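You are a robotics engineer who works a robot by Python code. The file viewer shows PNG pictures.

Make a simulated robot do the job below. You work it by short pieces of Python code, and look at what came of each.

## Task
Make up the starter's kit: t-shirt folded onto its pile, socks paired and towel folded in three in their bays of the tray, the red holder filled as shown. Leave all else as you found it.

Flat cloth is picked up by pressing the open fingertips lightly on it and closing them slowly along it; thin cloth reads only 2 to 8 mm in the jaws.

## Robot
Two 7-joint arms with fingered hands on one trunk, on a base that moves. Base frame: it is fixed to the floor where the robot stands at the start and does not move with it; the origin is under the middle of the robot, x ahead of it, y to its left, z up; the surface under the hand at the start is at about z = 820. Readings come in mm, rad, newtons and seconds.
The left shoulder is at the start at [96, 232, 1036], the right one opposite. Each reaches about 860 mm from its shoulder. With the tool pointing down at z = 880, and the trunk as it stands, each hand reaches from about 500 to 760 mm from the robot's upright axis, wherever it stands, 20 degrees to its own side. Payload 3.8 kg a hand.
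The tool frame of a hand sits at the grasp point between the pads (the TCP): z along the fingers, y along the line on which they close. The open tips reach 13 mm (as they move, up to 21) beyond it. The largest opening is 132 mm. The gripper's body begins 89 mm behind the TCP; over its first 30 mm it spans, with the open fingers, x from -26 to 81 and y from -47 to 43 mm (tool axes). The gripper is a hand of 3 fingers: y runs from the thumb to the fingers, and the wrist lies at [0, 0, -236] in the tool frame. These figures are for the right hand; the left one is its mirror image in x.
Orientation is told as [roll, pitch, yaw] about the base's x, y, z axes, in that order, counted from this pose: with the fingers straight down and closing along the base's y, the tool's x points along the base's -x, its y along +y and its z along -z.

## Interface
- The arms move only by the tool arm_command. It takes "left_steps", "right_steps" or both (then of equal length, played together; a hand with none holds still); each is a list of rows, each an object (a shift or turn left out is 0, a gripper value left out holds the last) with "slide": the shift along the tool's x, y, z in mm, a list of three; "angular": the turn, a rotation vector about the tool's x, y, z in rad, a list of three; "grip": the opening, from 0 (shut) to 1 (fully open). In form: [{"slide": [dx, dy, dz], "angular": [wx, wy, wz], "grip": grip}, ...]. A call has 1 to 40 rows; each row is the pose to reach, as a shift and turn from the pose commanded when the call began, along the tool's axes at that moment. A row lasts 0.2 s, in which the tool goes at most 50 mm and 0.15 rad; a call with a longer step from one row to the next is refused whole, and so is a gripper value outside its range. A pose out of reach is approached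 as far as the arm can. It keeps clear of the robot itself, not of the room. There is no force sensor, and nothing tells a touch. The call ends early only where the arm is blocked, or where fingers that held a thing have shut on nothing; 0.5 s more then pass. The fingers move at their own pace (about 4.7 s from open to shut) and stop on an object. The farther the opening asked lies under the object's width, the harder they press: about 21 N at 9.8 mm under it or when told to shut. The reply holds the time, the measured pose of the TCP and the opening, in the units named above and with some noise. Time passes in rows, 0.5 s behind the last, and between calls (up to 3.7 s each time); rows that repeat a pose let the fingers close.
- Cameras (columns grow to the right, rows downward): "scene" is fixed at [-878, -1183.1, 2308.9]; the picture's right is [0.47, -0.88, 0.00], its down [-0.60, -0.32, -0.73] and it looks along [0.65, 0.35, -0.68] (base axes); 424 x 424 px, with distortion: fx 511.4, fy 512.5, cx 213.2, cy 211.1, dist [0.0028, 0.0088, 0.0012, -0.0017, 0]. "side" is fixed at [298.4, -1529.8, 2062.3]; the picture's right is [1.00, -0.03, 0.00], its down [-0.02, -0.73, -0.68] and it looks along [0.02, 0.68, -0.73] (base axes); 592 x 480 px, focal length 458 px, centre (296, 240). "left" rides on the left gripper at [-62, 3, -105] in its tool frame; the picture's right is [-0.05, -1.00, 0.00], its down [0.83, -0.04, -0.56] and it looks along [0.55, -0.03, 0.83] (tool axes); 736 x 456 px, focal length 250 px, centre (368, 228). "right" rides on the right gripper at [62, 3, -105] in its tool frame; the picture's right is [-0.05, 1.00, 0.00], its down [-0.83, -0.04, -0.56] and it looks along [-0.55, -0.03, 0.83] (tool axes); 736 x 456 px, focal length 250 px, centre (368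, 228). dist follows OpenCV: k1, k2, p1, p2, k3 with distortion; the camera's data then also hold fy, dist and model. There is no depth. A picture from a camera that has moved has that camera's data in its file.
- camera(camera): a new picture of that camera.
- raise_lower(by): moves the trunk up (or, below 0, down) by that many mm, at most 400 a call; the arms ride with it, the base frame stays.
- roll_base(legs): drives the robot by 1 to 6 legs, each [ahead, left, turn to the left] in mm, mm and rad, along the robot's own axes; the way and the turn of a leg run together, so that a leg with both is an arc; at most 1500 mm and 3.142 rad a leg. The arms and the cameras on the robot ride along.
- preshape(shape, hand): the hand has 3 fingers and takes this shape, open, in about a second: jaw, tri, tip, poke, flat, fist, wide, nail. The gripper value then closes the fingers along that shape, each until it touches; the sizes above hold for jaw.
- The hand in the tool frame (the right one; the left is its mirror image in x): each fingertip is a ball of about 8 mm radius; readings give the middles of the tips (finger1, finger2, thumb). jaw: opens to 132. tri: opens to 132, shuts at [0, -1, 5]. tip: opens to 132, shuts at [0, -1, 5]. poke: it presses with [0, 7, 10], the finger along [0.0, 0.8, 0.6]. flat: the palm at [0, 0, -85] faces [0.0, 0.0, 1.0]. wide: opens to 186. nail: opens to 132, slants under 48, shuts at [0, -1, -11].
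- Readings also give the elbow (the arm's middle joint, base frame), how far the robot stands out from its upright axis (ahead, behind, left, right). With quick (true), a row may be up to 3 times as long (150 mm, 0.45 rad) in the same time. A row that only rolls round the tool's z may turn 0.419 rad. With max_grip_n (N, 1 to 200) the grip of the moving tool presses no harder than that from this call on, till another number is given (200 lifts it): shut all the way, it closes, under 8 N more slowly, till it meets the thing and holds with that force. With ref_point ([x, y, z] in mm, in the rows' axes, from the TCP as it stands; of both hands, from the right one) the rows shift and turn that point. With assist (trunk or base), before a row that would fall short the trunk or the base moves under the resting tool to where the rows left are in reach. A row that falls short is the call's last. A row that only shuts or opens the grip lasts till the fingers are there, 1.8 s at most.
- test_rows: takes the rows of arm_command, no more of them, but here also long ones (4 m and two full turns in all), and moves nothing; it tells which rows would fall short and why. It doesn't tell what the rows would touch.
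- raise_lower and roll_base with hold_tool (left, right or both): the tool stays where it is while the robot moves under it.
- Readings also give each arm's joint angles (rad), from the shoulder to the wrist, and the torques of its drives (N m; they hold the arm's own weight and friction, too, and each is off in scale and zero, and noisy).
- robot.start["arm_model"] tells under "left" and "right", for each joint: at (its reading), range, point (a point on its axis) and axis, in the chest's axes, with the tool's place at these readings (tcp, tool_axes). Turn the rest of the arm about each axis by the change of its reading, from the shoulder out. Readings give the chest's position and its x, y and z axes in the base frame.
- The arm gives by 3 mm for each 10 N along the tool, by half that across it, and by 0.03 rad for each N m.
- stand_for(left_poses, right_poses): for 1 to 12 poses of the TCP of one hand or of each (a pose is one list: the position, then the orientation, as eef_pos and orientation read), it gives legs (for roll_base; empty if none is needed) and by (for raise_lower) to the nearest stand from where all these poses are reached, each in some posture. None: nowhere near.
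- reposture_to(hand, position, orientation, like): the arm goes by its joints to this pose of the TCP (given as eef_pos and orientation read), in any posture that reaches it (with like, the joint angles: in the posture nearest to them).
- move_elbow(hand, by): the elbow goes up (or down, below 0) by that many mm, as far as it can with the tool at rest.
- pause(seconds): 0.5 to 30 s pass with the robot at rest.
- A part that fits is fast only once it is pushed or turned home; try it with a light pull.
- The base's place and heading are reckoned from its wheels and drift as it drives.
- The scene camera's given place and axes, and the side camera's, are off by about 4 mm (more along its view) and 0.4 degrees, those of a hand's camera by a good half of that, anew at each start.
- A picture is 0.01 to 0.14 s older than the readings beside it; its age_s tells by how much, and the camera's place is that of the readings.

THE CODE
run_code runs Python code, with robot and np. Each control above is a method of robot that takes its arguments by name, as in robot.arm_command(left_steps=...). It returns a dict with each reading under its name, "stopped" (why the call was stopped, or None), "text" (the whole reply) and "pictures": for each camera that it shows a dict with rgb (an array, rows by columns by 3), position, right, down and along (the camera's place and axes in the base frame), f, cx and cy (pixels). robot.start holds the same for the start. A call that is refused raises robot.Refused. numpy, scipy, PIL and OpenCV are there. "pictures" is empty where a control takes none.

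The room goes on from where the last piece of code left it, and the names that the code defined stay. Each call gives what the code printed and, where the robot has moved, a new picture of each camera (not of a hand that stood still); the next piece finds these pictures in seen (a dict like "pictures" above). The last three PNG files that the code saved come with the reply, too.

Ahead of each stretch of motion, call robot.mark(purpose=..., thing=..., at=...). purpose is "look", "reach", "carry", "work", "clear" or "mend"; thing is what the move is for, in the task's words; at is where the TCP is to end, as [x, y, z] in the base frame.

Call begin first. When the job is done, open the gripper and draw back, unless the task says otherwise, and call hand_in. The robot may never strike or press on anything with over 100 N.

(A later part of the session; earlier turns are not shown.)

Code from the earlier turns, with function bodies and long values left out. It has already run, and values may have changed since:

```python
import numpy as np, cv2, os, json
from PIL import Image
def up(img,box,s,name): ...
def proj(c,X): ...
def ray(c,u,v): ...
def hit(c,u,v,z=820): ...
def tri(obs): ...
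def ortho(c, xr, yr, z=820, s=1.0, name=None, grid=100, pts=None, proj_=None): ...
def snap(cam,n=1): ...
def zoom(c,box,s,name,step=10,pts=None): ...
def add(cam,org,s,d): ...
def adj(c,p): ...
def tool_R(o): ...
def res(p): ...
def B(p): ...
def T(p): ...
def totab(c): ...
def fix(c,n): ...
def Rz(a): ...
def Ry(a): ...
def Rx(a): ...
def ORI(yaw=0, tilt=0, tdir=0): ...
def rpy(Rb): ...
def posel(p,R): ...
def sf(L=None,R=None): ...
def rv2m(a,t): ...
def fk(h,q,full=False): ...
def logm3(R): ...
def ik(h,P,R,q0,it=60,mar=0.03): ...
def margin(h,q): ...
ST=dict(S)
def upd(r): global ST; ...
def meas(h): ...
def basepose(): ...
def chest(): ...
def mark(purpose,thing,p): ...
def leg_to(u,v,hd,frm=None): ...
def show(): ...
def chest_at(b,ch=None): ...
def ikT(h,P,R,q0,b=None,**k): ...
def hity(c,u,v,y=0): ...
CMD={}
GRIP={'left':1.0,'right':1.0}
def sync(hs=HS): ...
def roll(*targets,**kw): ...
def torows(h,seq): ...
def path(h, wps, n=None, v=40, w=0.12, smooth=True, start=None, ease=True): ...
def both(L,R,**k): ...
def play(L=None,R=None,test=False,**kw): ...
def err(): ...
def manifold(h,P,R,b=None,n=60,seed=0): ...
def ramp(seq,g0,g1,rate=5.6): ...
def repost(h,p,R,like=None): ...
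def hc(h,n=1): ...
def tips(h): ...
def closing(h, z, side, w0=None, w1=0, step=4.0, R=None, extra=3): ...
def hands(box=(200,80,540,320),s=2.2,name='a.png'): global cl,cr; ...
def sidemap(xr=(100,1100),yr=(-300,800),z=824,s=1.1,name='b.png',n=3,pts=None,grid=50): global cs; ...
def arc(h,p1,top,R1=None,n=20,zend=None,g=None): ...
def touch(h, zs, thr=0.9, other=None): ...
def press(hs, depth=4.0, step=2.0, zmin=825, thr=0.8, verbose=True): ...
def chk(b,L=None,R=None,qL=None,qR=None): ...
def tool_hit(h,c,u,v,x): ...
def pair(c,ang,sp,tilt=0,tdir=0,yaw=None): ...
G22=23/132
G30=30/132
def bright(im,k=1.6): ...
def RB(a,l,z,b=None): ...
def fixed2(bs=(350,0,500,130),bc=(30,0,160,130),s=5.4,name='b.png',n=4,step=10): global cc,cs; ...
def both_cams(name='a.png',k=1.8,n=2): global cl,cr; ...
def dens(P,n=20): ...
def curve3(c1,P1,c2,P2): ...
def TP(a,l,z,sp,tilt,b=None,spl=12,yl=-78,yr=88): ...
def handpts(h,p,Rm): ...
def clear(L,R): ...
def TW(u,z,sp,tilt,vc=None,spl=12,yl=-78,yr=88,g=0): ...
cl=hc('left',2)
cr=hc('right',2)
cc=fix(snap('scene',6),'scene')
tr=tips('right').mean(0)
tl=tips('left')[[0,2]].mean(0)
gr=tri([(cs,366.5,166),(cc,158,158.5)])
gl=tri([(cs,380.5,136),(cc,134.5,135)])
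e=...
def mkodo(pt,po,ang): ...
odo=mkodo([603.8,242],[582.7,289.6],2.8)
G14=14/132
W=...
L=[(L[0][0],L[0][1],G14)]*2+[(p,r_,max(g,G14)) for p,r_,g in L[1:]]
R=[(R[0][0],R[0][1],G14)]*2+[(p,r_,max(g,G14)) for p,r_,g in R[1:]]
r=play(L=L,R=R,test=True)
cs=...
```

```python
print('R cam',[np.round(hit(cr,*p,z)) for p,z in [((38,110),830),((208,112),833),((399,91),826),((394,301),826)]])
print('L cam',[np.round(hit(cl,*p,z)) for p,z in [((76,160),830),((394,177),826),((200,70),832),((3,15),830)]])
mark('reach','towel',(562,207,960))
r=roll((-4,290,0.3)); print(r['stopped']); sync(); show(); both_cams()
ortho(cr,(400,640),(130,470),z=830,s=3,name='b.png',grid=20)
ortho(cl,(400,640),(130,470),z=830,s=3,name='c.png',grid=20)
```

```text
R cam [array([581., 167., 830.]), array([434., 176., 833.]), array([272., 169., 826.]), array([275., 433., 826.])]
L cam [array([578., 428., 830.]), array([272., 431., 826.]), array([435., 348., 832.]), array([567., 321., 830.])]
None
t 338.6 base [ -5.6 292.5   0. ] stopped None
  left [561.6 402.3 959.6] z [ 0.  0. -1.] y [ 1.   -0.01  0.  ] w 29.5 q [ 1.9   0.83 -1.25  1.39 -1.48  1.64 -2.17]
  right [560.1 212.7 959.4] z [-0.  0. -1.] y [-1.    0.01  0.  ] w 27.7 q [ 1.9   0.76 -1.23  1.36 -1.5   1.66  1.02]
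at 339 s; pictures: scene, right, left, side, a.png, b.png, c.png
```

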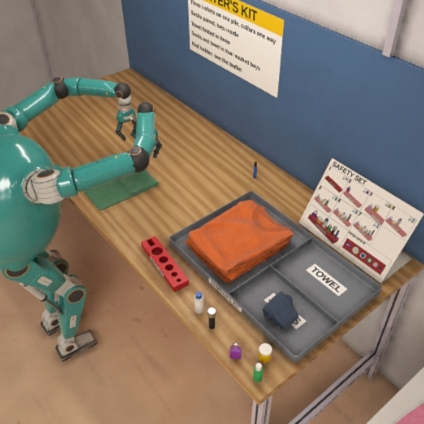

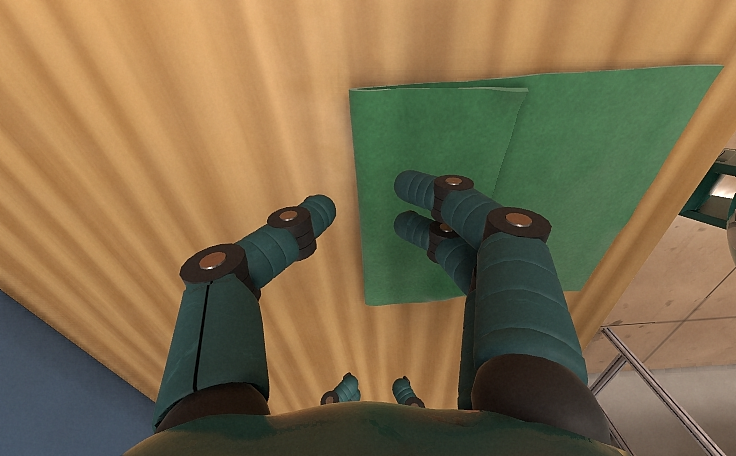

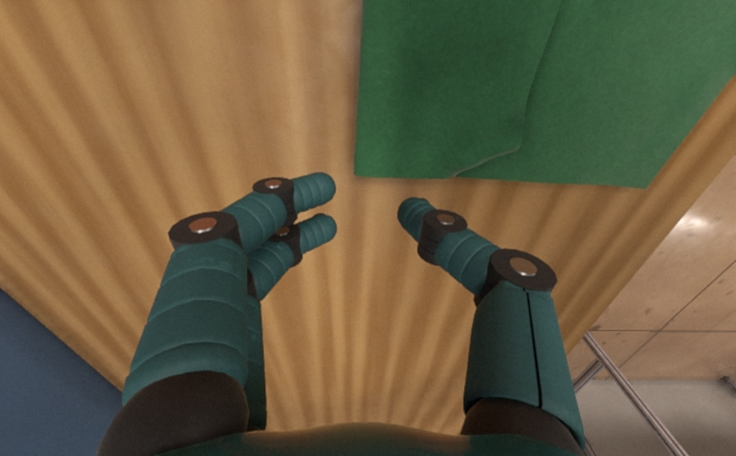

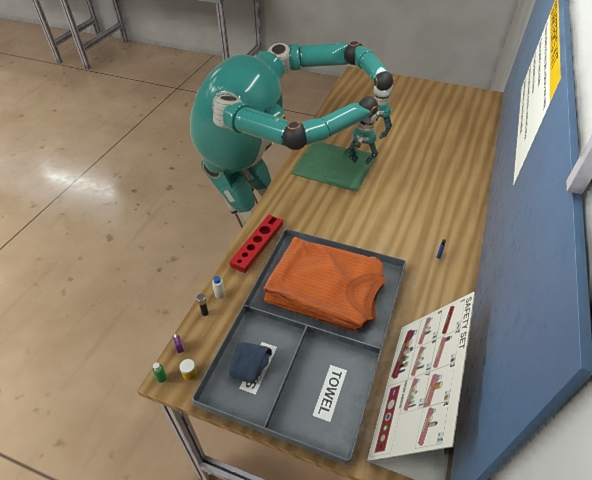

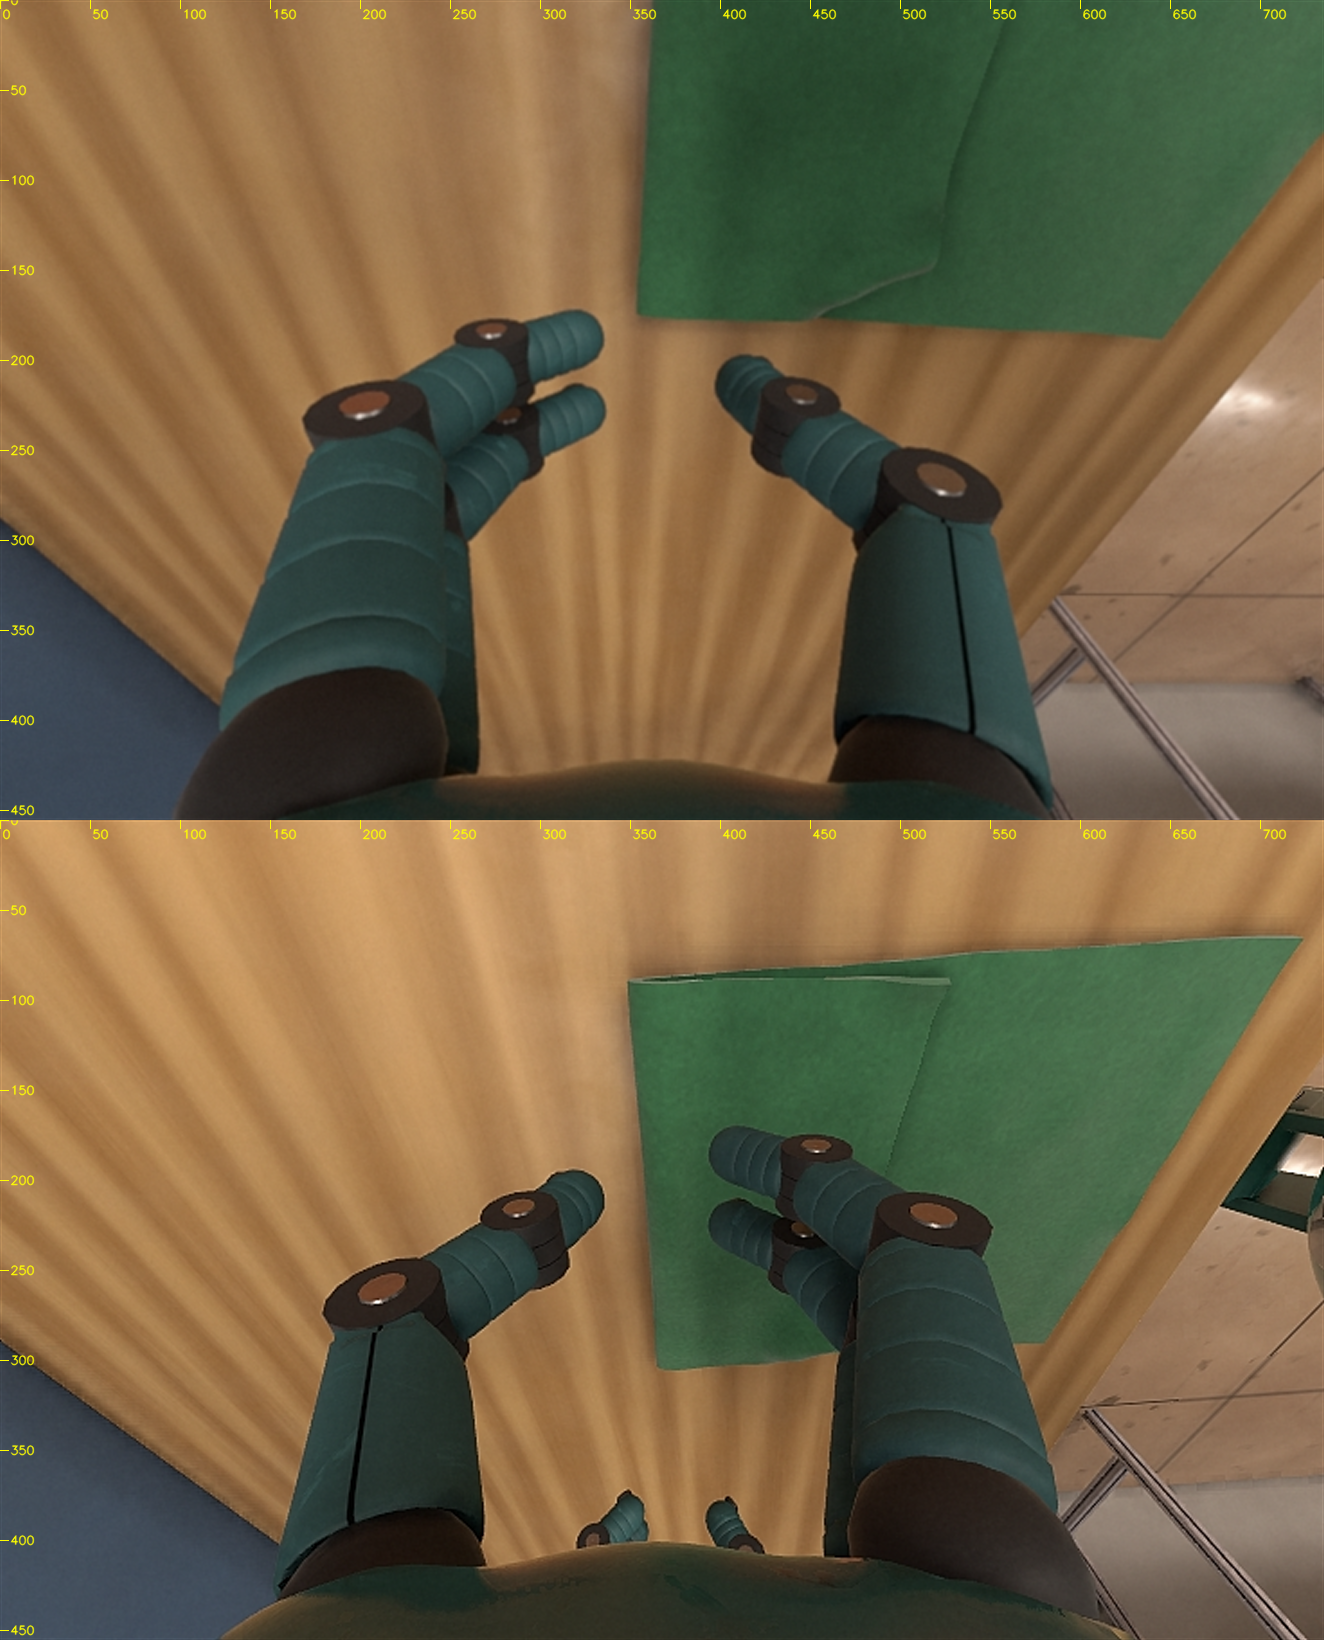

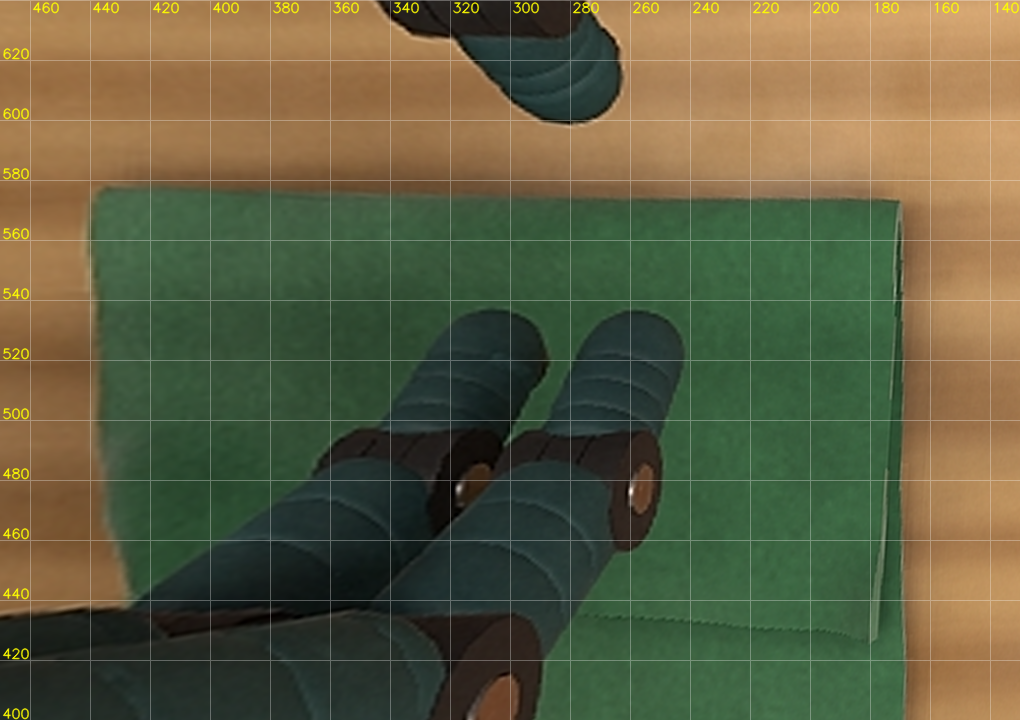

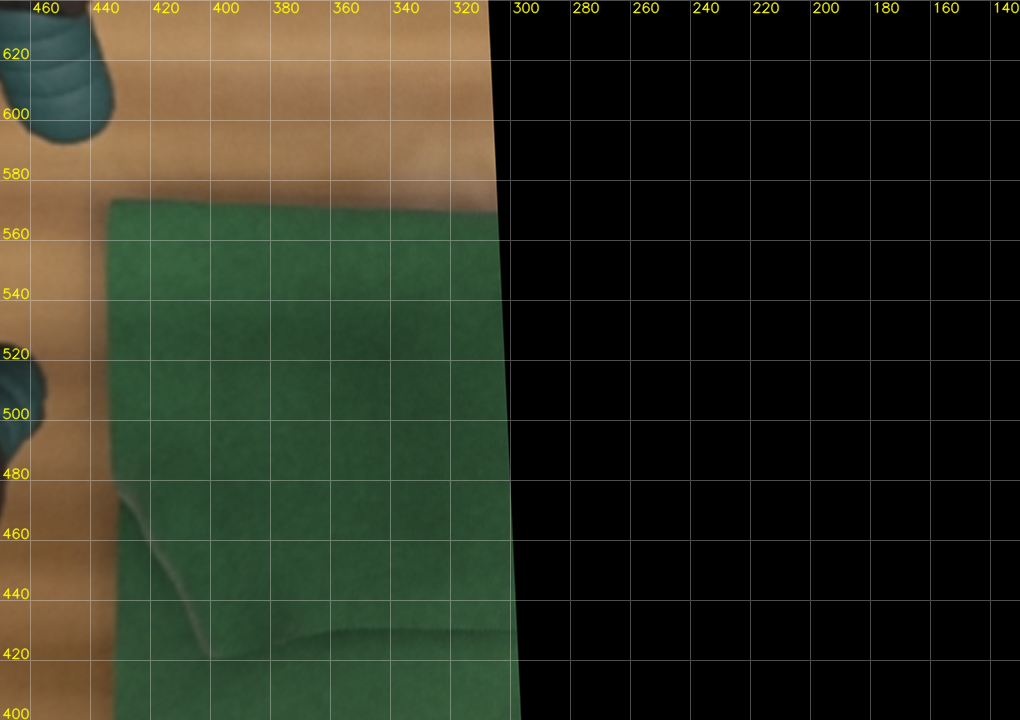

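```python
RLp=ORI(-90,7,180); RRp=ORI(90,7,180)
mark('reach','towel',(563,212,838))
L,R=both([((563,392,846),RLp,G30)],[((563.5,212,846),RRp,G30)],v=26)
r=play(L=L,R=R,test=True); print(clear(L,R))
assert 'every row' in r['text']
play(L=L,R=R)
d=press(['left','right'],4.0,step=4.0); print(d)
cl=hc('left');cr=hc('right'); im1=np.hstack([zoom(c,(250,110,500,290),3,None,0) for c in (cl,cr)])
play(L=closing('left',CMD['left'][0][2],-1,step=3.0),R=closing('right',CMD['right'][0][2],+1,step=3.0)); show()
print(ST['left_fingertips'],ST['right_fingertips'])
cl=hc('left');cr=hc('right'); im2=np.hstack([zoom(c,(250,110,500,290),3,None,0) for c in (cl,cr)])
Image.fromarray(np.vstack([im1,im2])).save('a.png')
```

```text
TEST 6 rows: every row is in reach
left fingertips at the last pose, as now bent (base frame): [[686.0, 126.0, 839.0], [695.0, 148.0, 839.0], [648.0, 155.0, 845.0]]
right fingertips at the last pose, as now bent (base frame): [[575.0, -23.0, 844.0], [584.0, -1.0, 844.0], [623.0, -30.0, 839.0]]
[47. 45. 43. 41. 39. 38.]
   left 842.0 e 0.1   right 842.0 e 1.9
   left 838.0 e 1.4   right 839.9 e 3.0
   left 835.4 e 3.7   right 838.9 e 4.3
{'left': np.float64(839.0999999999999), 'right': np.float64(843.1999999999999)}
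t 345.0 base [ -5.2 292.4   0. ] stopped None
  left [550.7 391.4 837.6] z [-0.12 -0.   -0.99] y [ 0.99 -0.   -0.12] w 10.1 q [ 1.72  0.7  -1.32  1.26 -1.52  1.53 -2.23]
  right [551.5 212.8 843. ] z [-0.11  0.   -0.99] y [-0.99 -0.    0.11] w 9.0 q [ 1.73  0.67 -1.3   1.25 -1.54  1.55  0.94]
[[-12.0, 8.9, 3.5], [11.4, 11.7, 3.5], [0.0, -6.6, 0.6]] [[11.9, 9.3, 2.6], [-11.8, 10.5, 4.6], [0.1, -7.8, 1.9]]
at 345 s; pictures: scene, right, left, side, a.png
```

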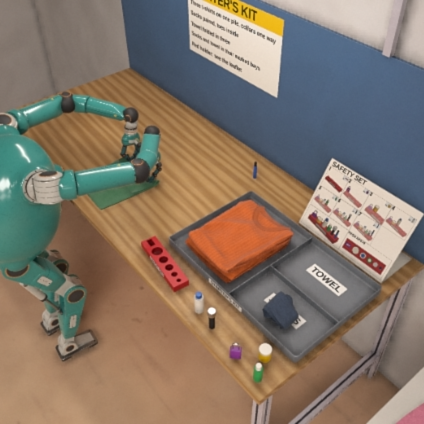

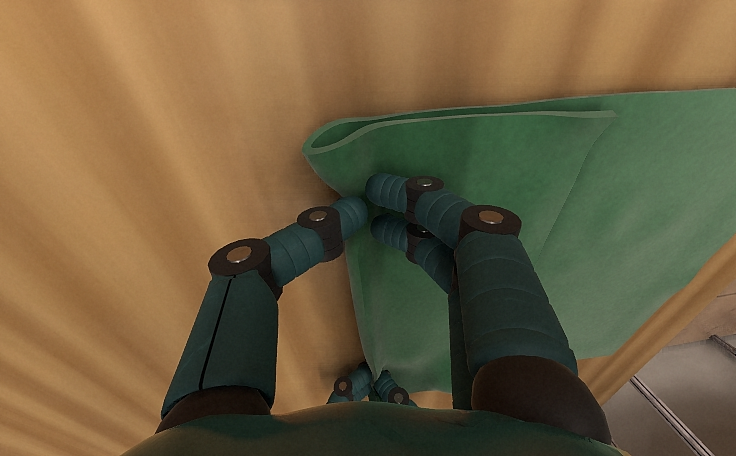

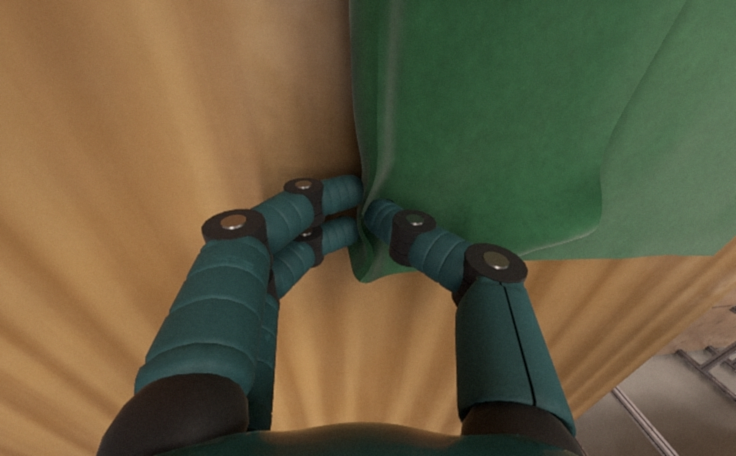

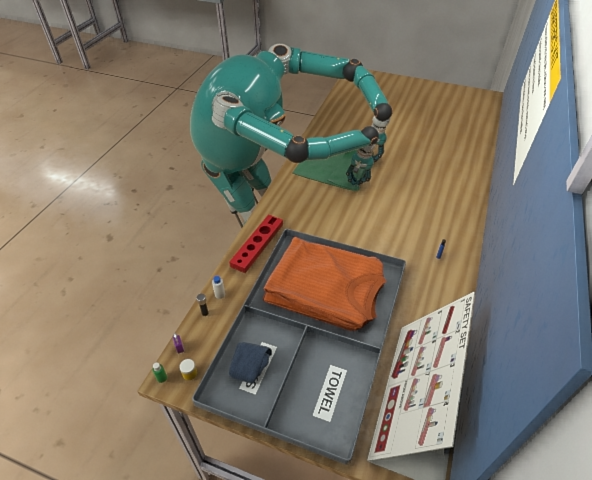

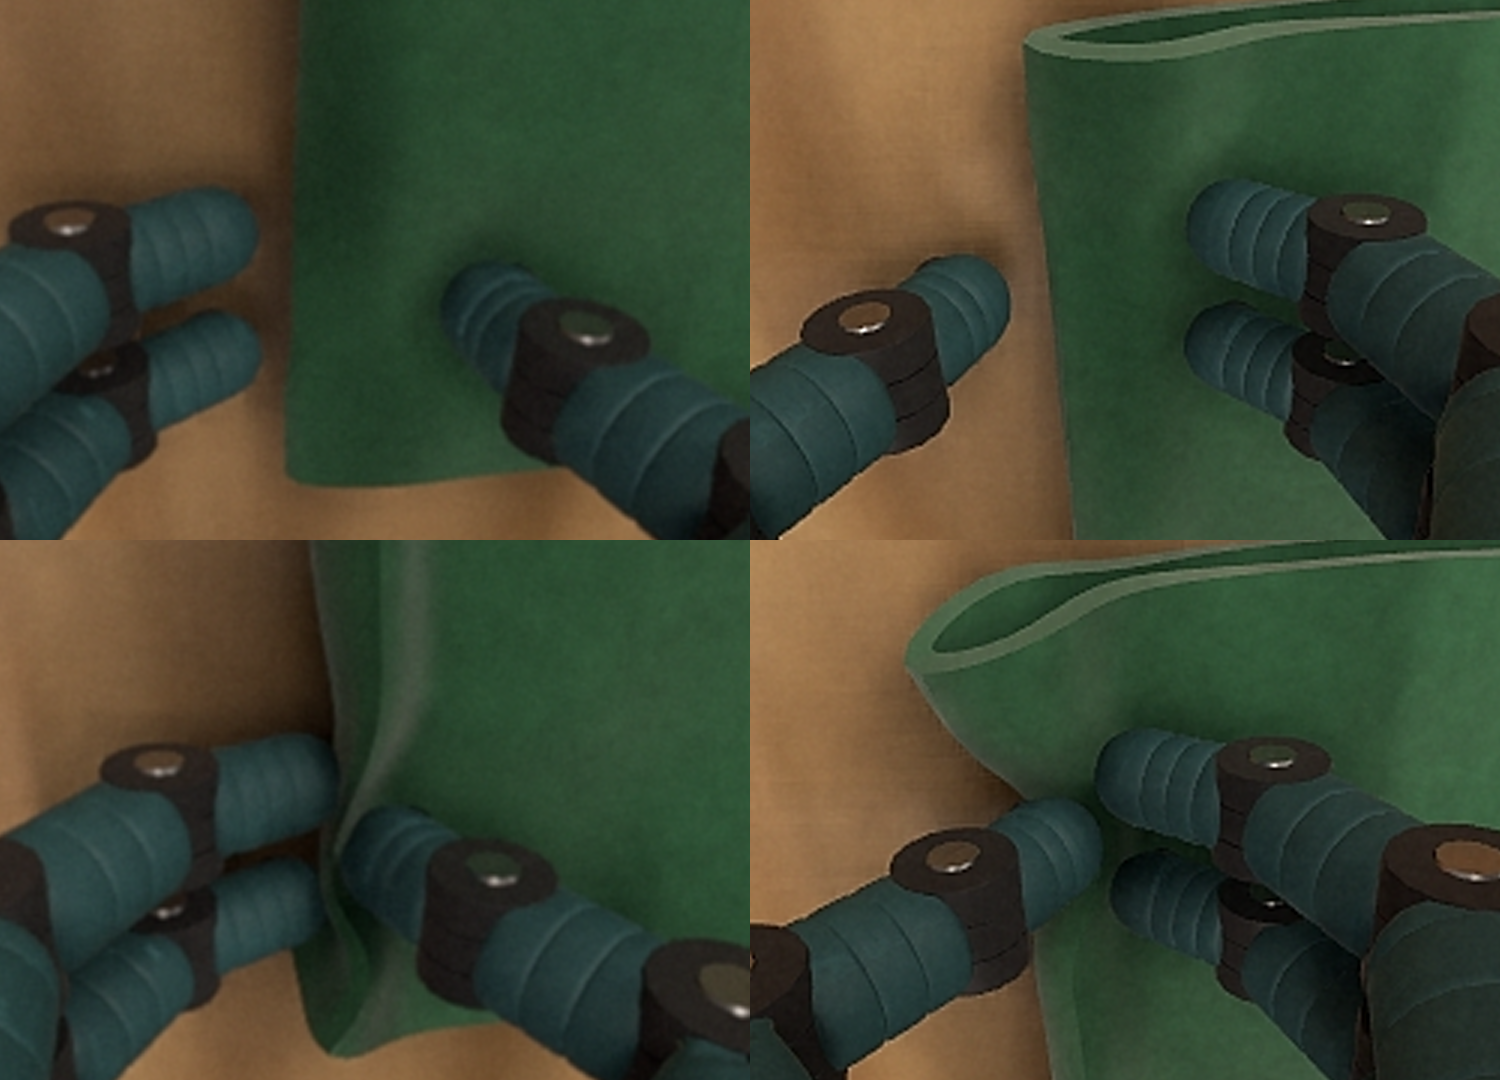

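```python
mark('carry','towel',(535,212,900))
L,R=both([((535,392,897),ORI(-90,0,0),0)],[((535,212,900),ORI(90,0,0),0)],v=14)
play(L=L,R=R); show(); print(ST['left_fingertips'],ST['right_fingertips'])
both_cams()
```

```text
t 346.8 base [ -5.2 292.4   0. ] stopped None
  left [535.2 392.  897.5] z [ 0.  0. -1.] y [ 1. -0.  0.] w 8.3 q [ 1.79  0.83 -1.28  1.53 -1.55  1.55 -2.06]
  right [534.9 212.4 900.9] z [-0.  0. -1.] y [-1. -0.  0.] w 7.9 q [ 1.8   0.79 -1.26  1.51 -1.56  1.57  1.1 ]
[[-12.1, 10.6, 3.5], [11.6, 10.0, 3.4], [0.0, -6.6, 0.6]] [[12.3, 8.2, 2.4], [-11.8, 10.5, 4.6], [0.1, -7.8, 1.9]]
at 347 s; pictures: scene, right, left, side, a.png
```

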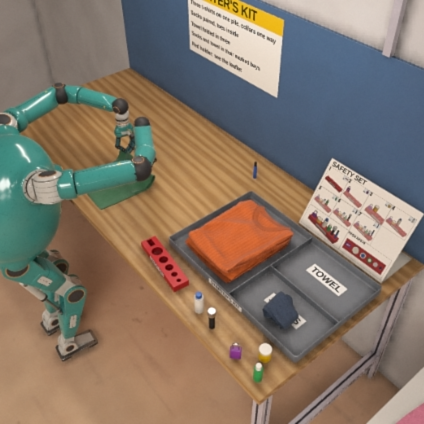

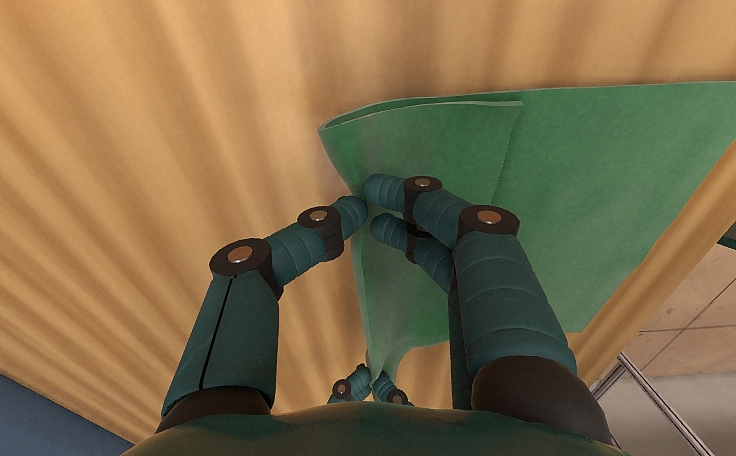

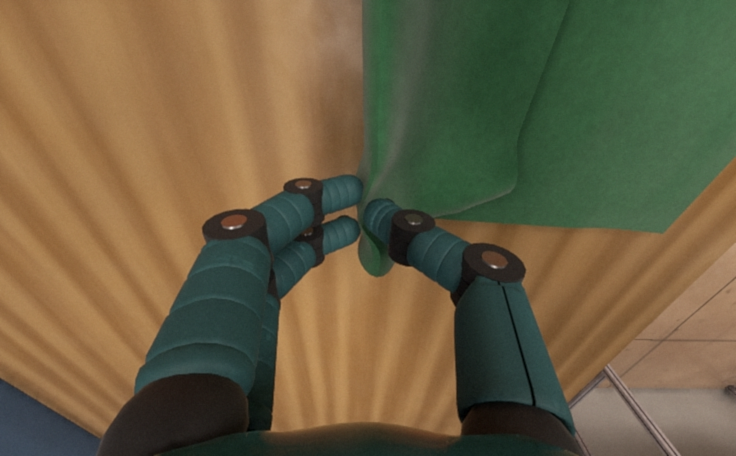

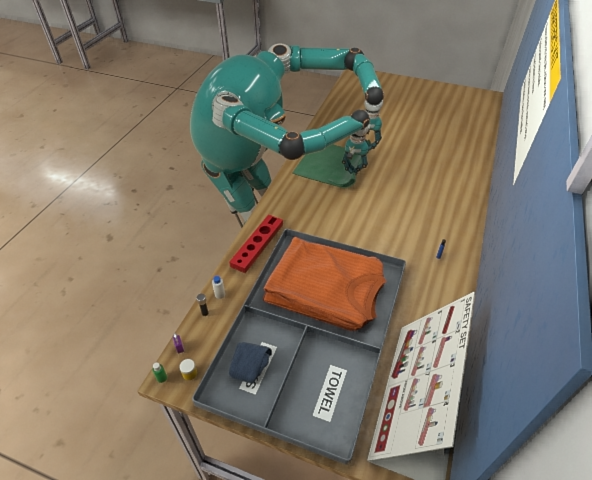

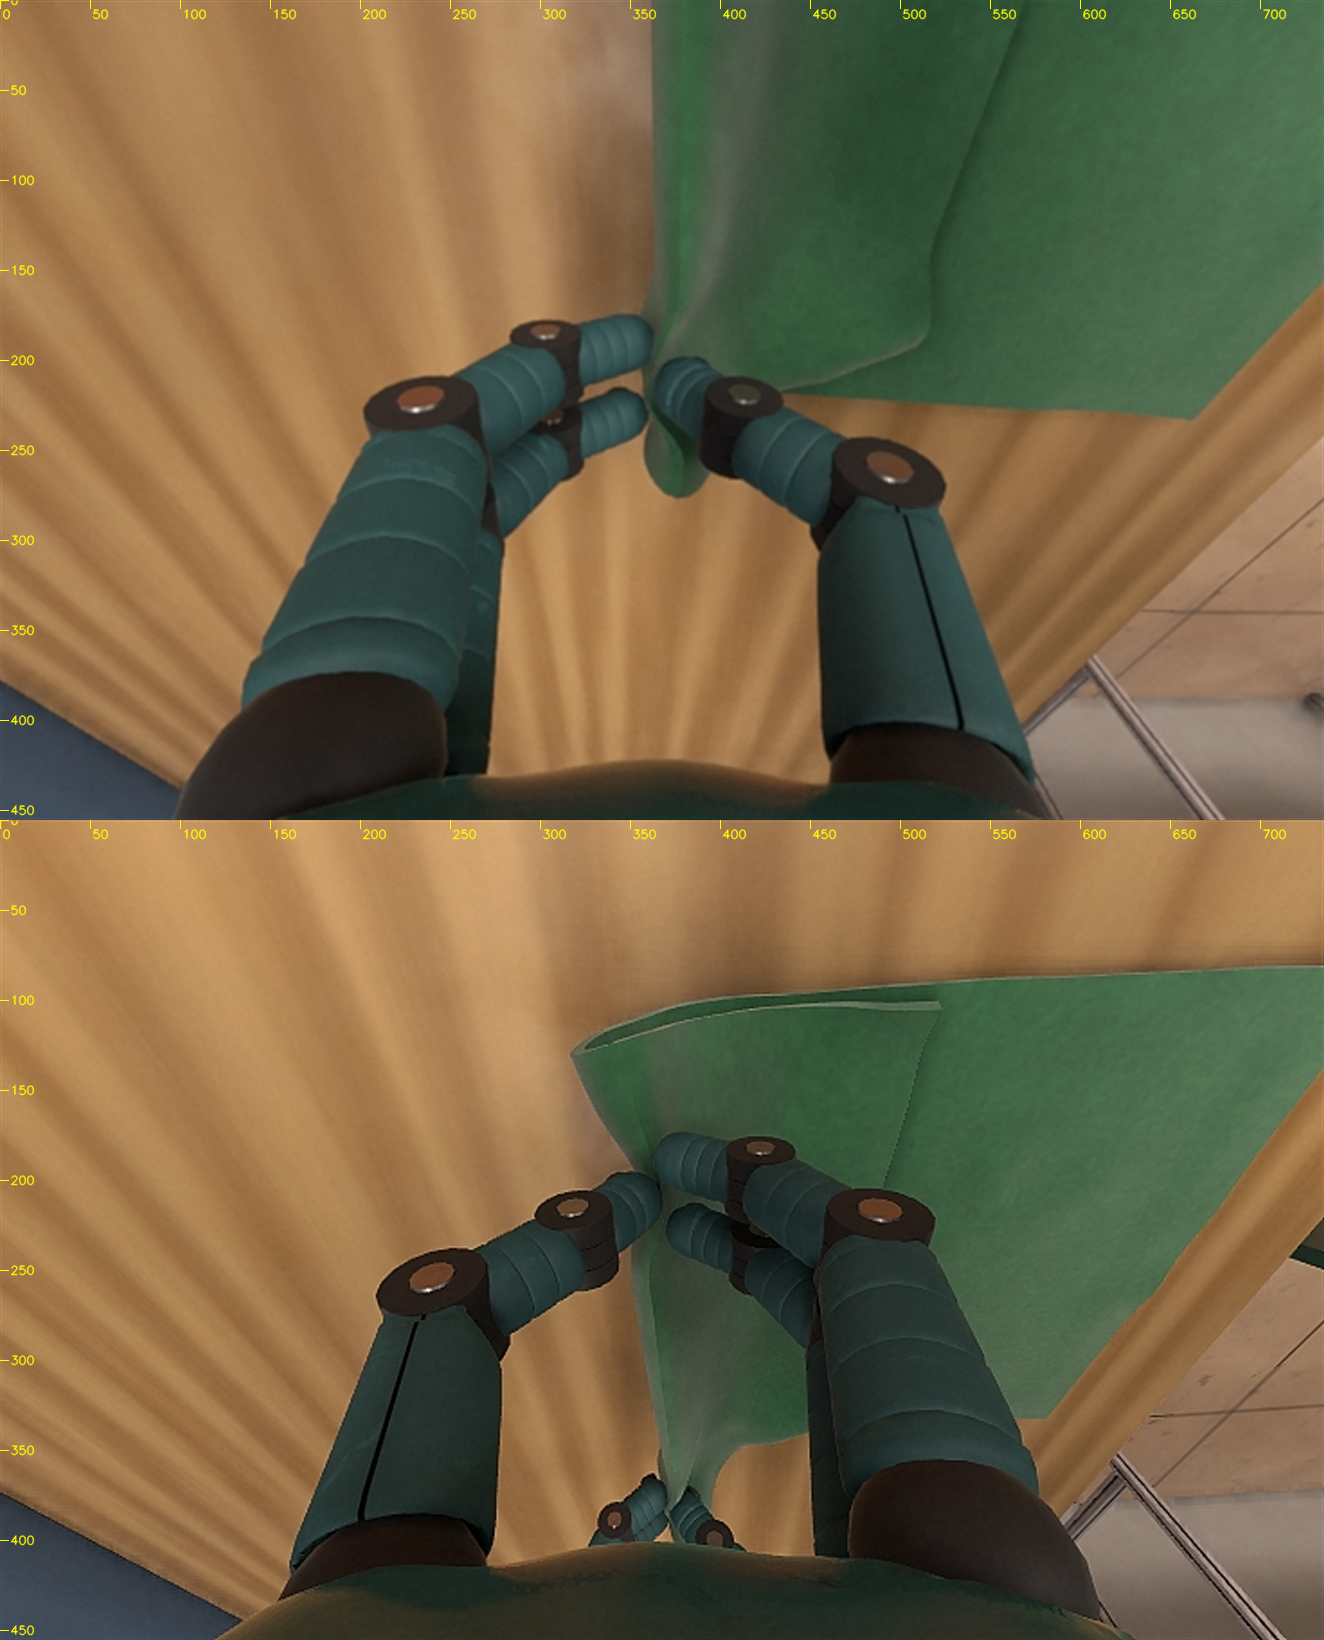

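```python
W=[TW(520,1020,180,12,vc=302,yl=-90,yr=90,spl=10),TW(560,1150,180,26,vc=302,yl=-90,yr=90,spl=10),TW(610,1225,180,35,vc=302,yl=-90,yr=90,spl=10)]
L,R=both([w[0] for w in W],[w[1] for w in W],v=24,w=0.08)
r=play(L=L,R=R,test=True); print(clear(L,R))
assert 'every row' in r['text']
mark('carry','towel',W[-1][1][0])
play(L=L,R=R); show(); print(ST['left_fingertips'],ST['right_fingertips'])
both_cams(); fixed2((320,50,440,180),(70,70,190,200),s=6)
```

```text
TEST 18 rows: every row is in reach
left fingertips at the last pose, as now bent (base frame): [[718.0, 112.0, 1229.0], [728.0, 134.0, 1226.0], [709.0, 129.0, 1221.0]]
right fingertips at the last pose, as now bent (base frame): [[635.0, -48.0, 1217.0], [643.0, -25.0, 1218.0], [651.0, -42.0, 1228.0]]
[39. 41. 42. 43. 45. 46. 48. 49. 51. 52. 54. 55. 57. 58. 59. 61. 62. 62.]
STOPPED stopped in row 18 (right hand): the held thing left the tool; the commanded pose is now the measured one
clock: 351.0
left_eef_pos: [713.8, 126.9, 1225.2]
left_orientation: [0.604, -0.098, -1.998]
left_width: 8.6
left_shape: jaw
left_fingertips: [[-12.1, 10.6, 3.5], [11.7, 10.5, 3.9], [0.0, -6.6, 0.6]]
left_joint angles: [2.231, 0.946, -1.079, 1.428, -1.681, 1.625, -2.154]
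left_joint torques: [15.69, 4.01, 5.28, -0.67, -0.44, -0.51, -0.07]
left_elbow: [556.1, 461.1, 1279.0]
right_eef_pos: [644.2, -39.2, 1225.5]
right_orientation: [-0.604, -0.098, 1.209]
right_width: 0.0
right_shape: jaw
right_fingertips: [[12.3, 2.3, 4.6], [-13.4, 3.6, 4.2], [0.0, -2.6, 1.4]]
right_joint angles: [2.239, 0.908, -1.077, 1.414, -1.696, 1.634, 1.012]
right_joint torques: [10.76, 2.63, 7.49, -1.4, -0.6, -0.58, 0.28]
right_elbow: [300.1, -169.0, 1279.9]
left joints allow a turn about the tool's z of: [0.698, -5.236]
right joints allow a turn about the tool's z of: [1.92, -4.014]
trunk travel left (down, up): [-423.0, 58.0]
robot x, y, heading: [107.8, 271.9, -0.395]
stands out: [640.0, 280.0, 420.0, 410.0]
chest position: [131.9, 262.5, 1126.1]
chest axes: [[0.8663, -0.359, -0.3472], [0.3829, 0.9238, 0.0], [0.3208, -0.1329, 0.9378]]
stopped in row 18 (right hand): the held thing left the tool; the commanded pose is now the measured one
t 351.0 base [ -5.2 292.4   0. ] stopped stopped in row 18 (right hand): the held thing left the tool; the commanded pose is now the measured one
  left [ 609.8  392.1 1225.2] z [ 0.57 -0.1  -0.82] y [0.82 0.03 0.57] w 8.6 q [ 2.23  0.95 -1.08  1.43 -1.68  1.62 -2.15]
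  right [ 609.6  212.  1225.5] z [ 0.56  0.1  -0.82] y [-0.82  0.03 -0.57] w 0.0 q [ 2.24  0.91 -1.08  1.41 -1.7   1.63  1.01]
[[-12.1, 10.6, 3.5], [11.7, 10.5, 3.9], [0.0, -6.6, 0.6]] [[12.3, 2.3, 4.6], [-13.4, 3.6, 4.2], [0.0, -2.6, 1.4]]
at 353 s; pictures: scene, right, left, side, a.png, b.png
```

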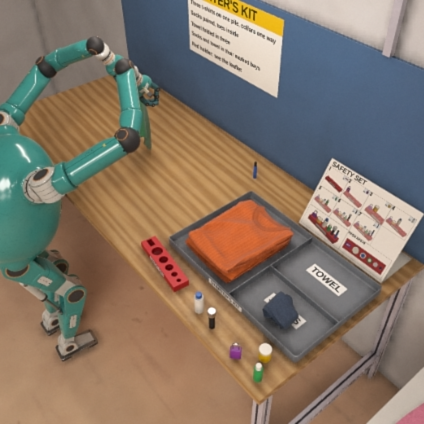

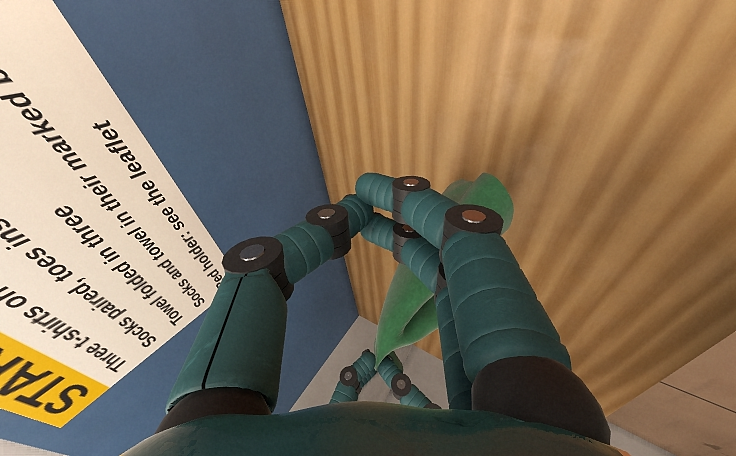

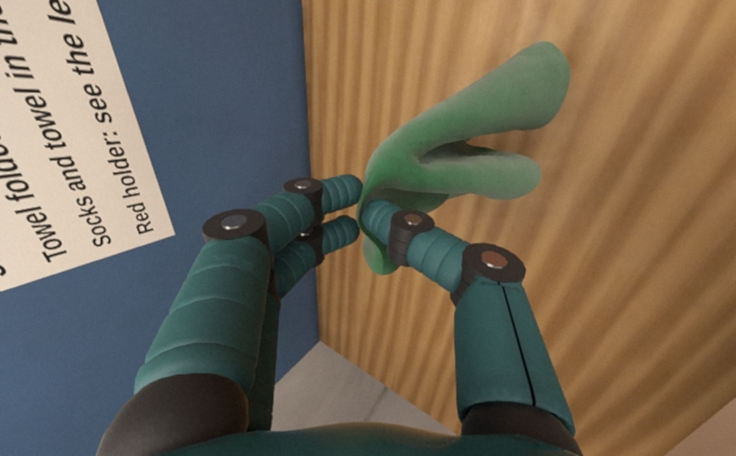

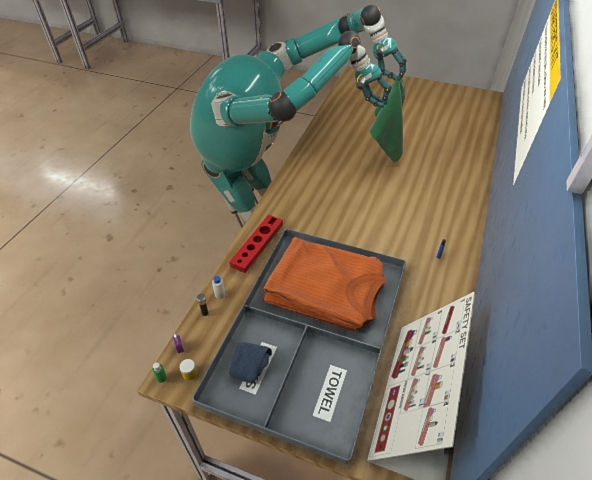

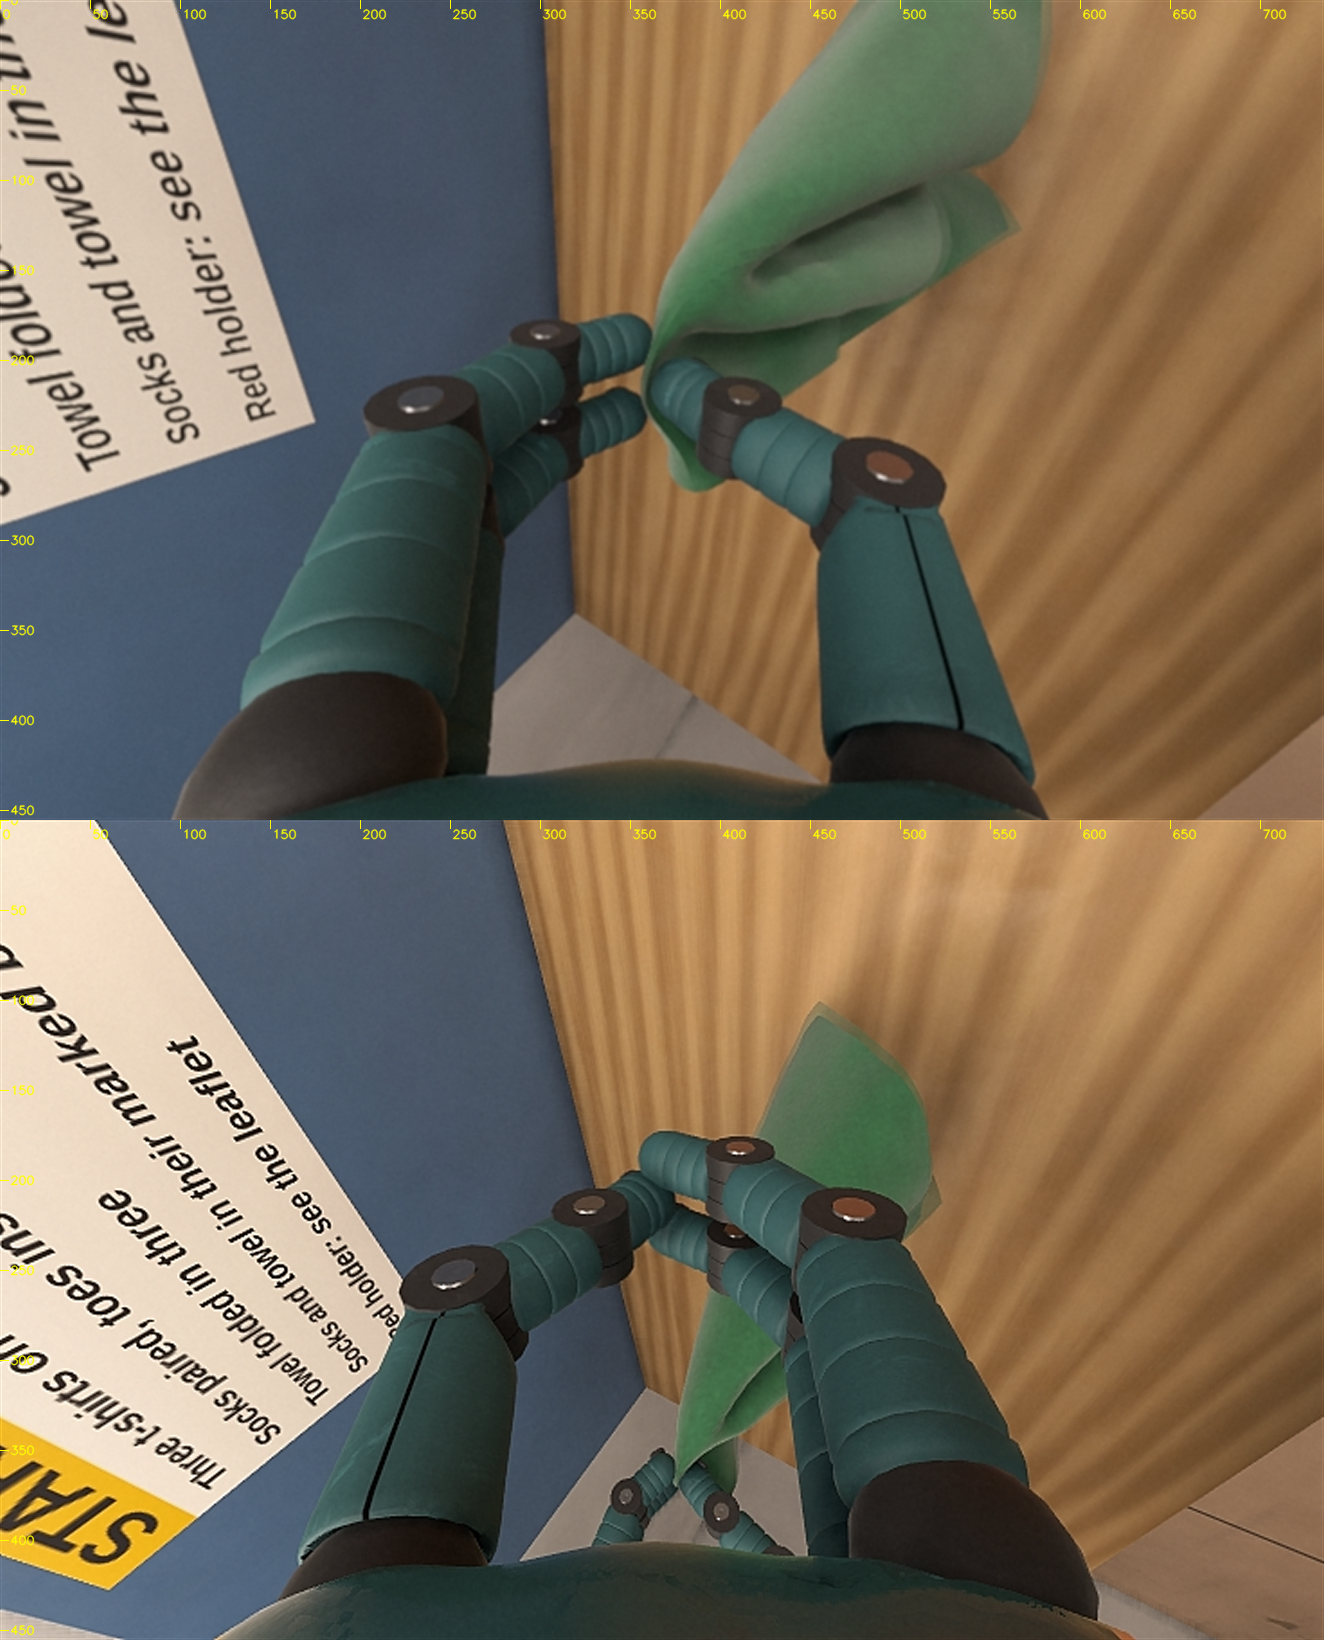

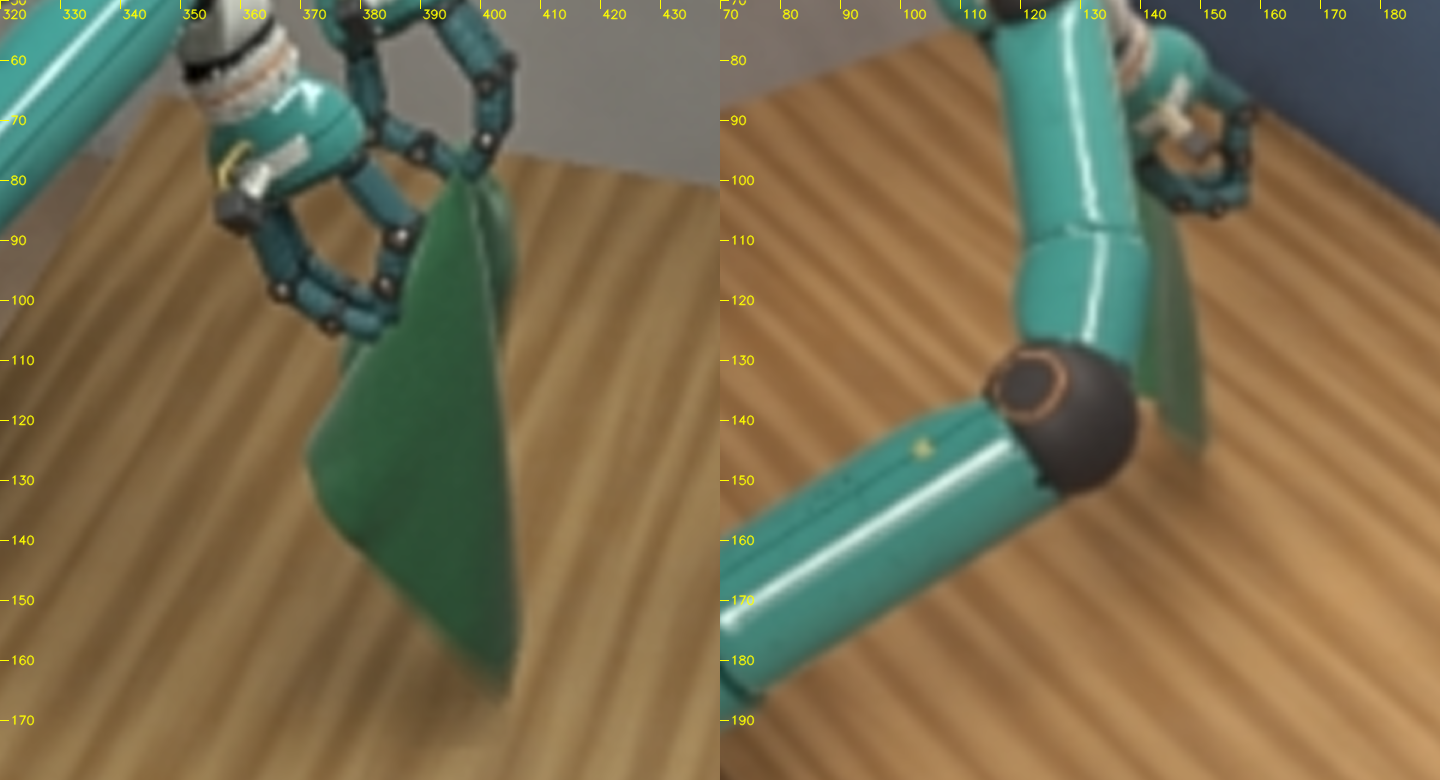

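```python
sync(); GRIP['right']=0
upd(robot.pause(seconds=4))
both_cams(n=1); fixed2((340,60,440,180),(90,70,190,190),s=7,n=3)
```

```text
at 362 s; pictures: scene, side, a.png, b.png
```

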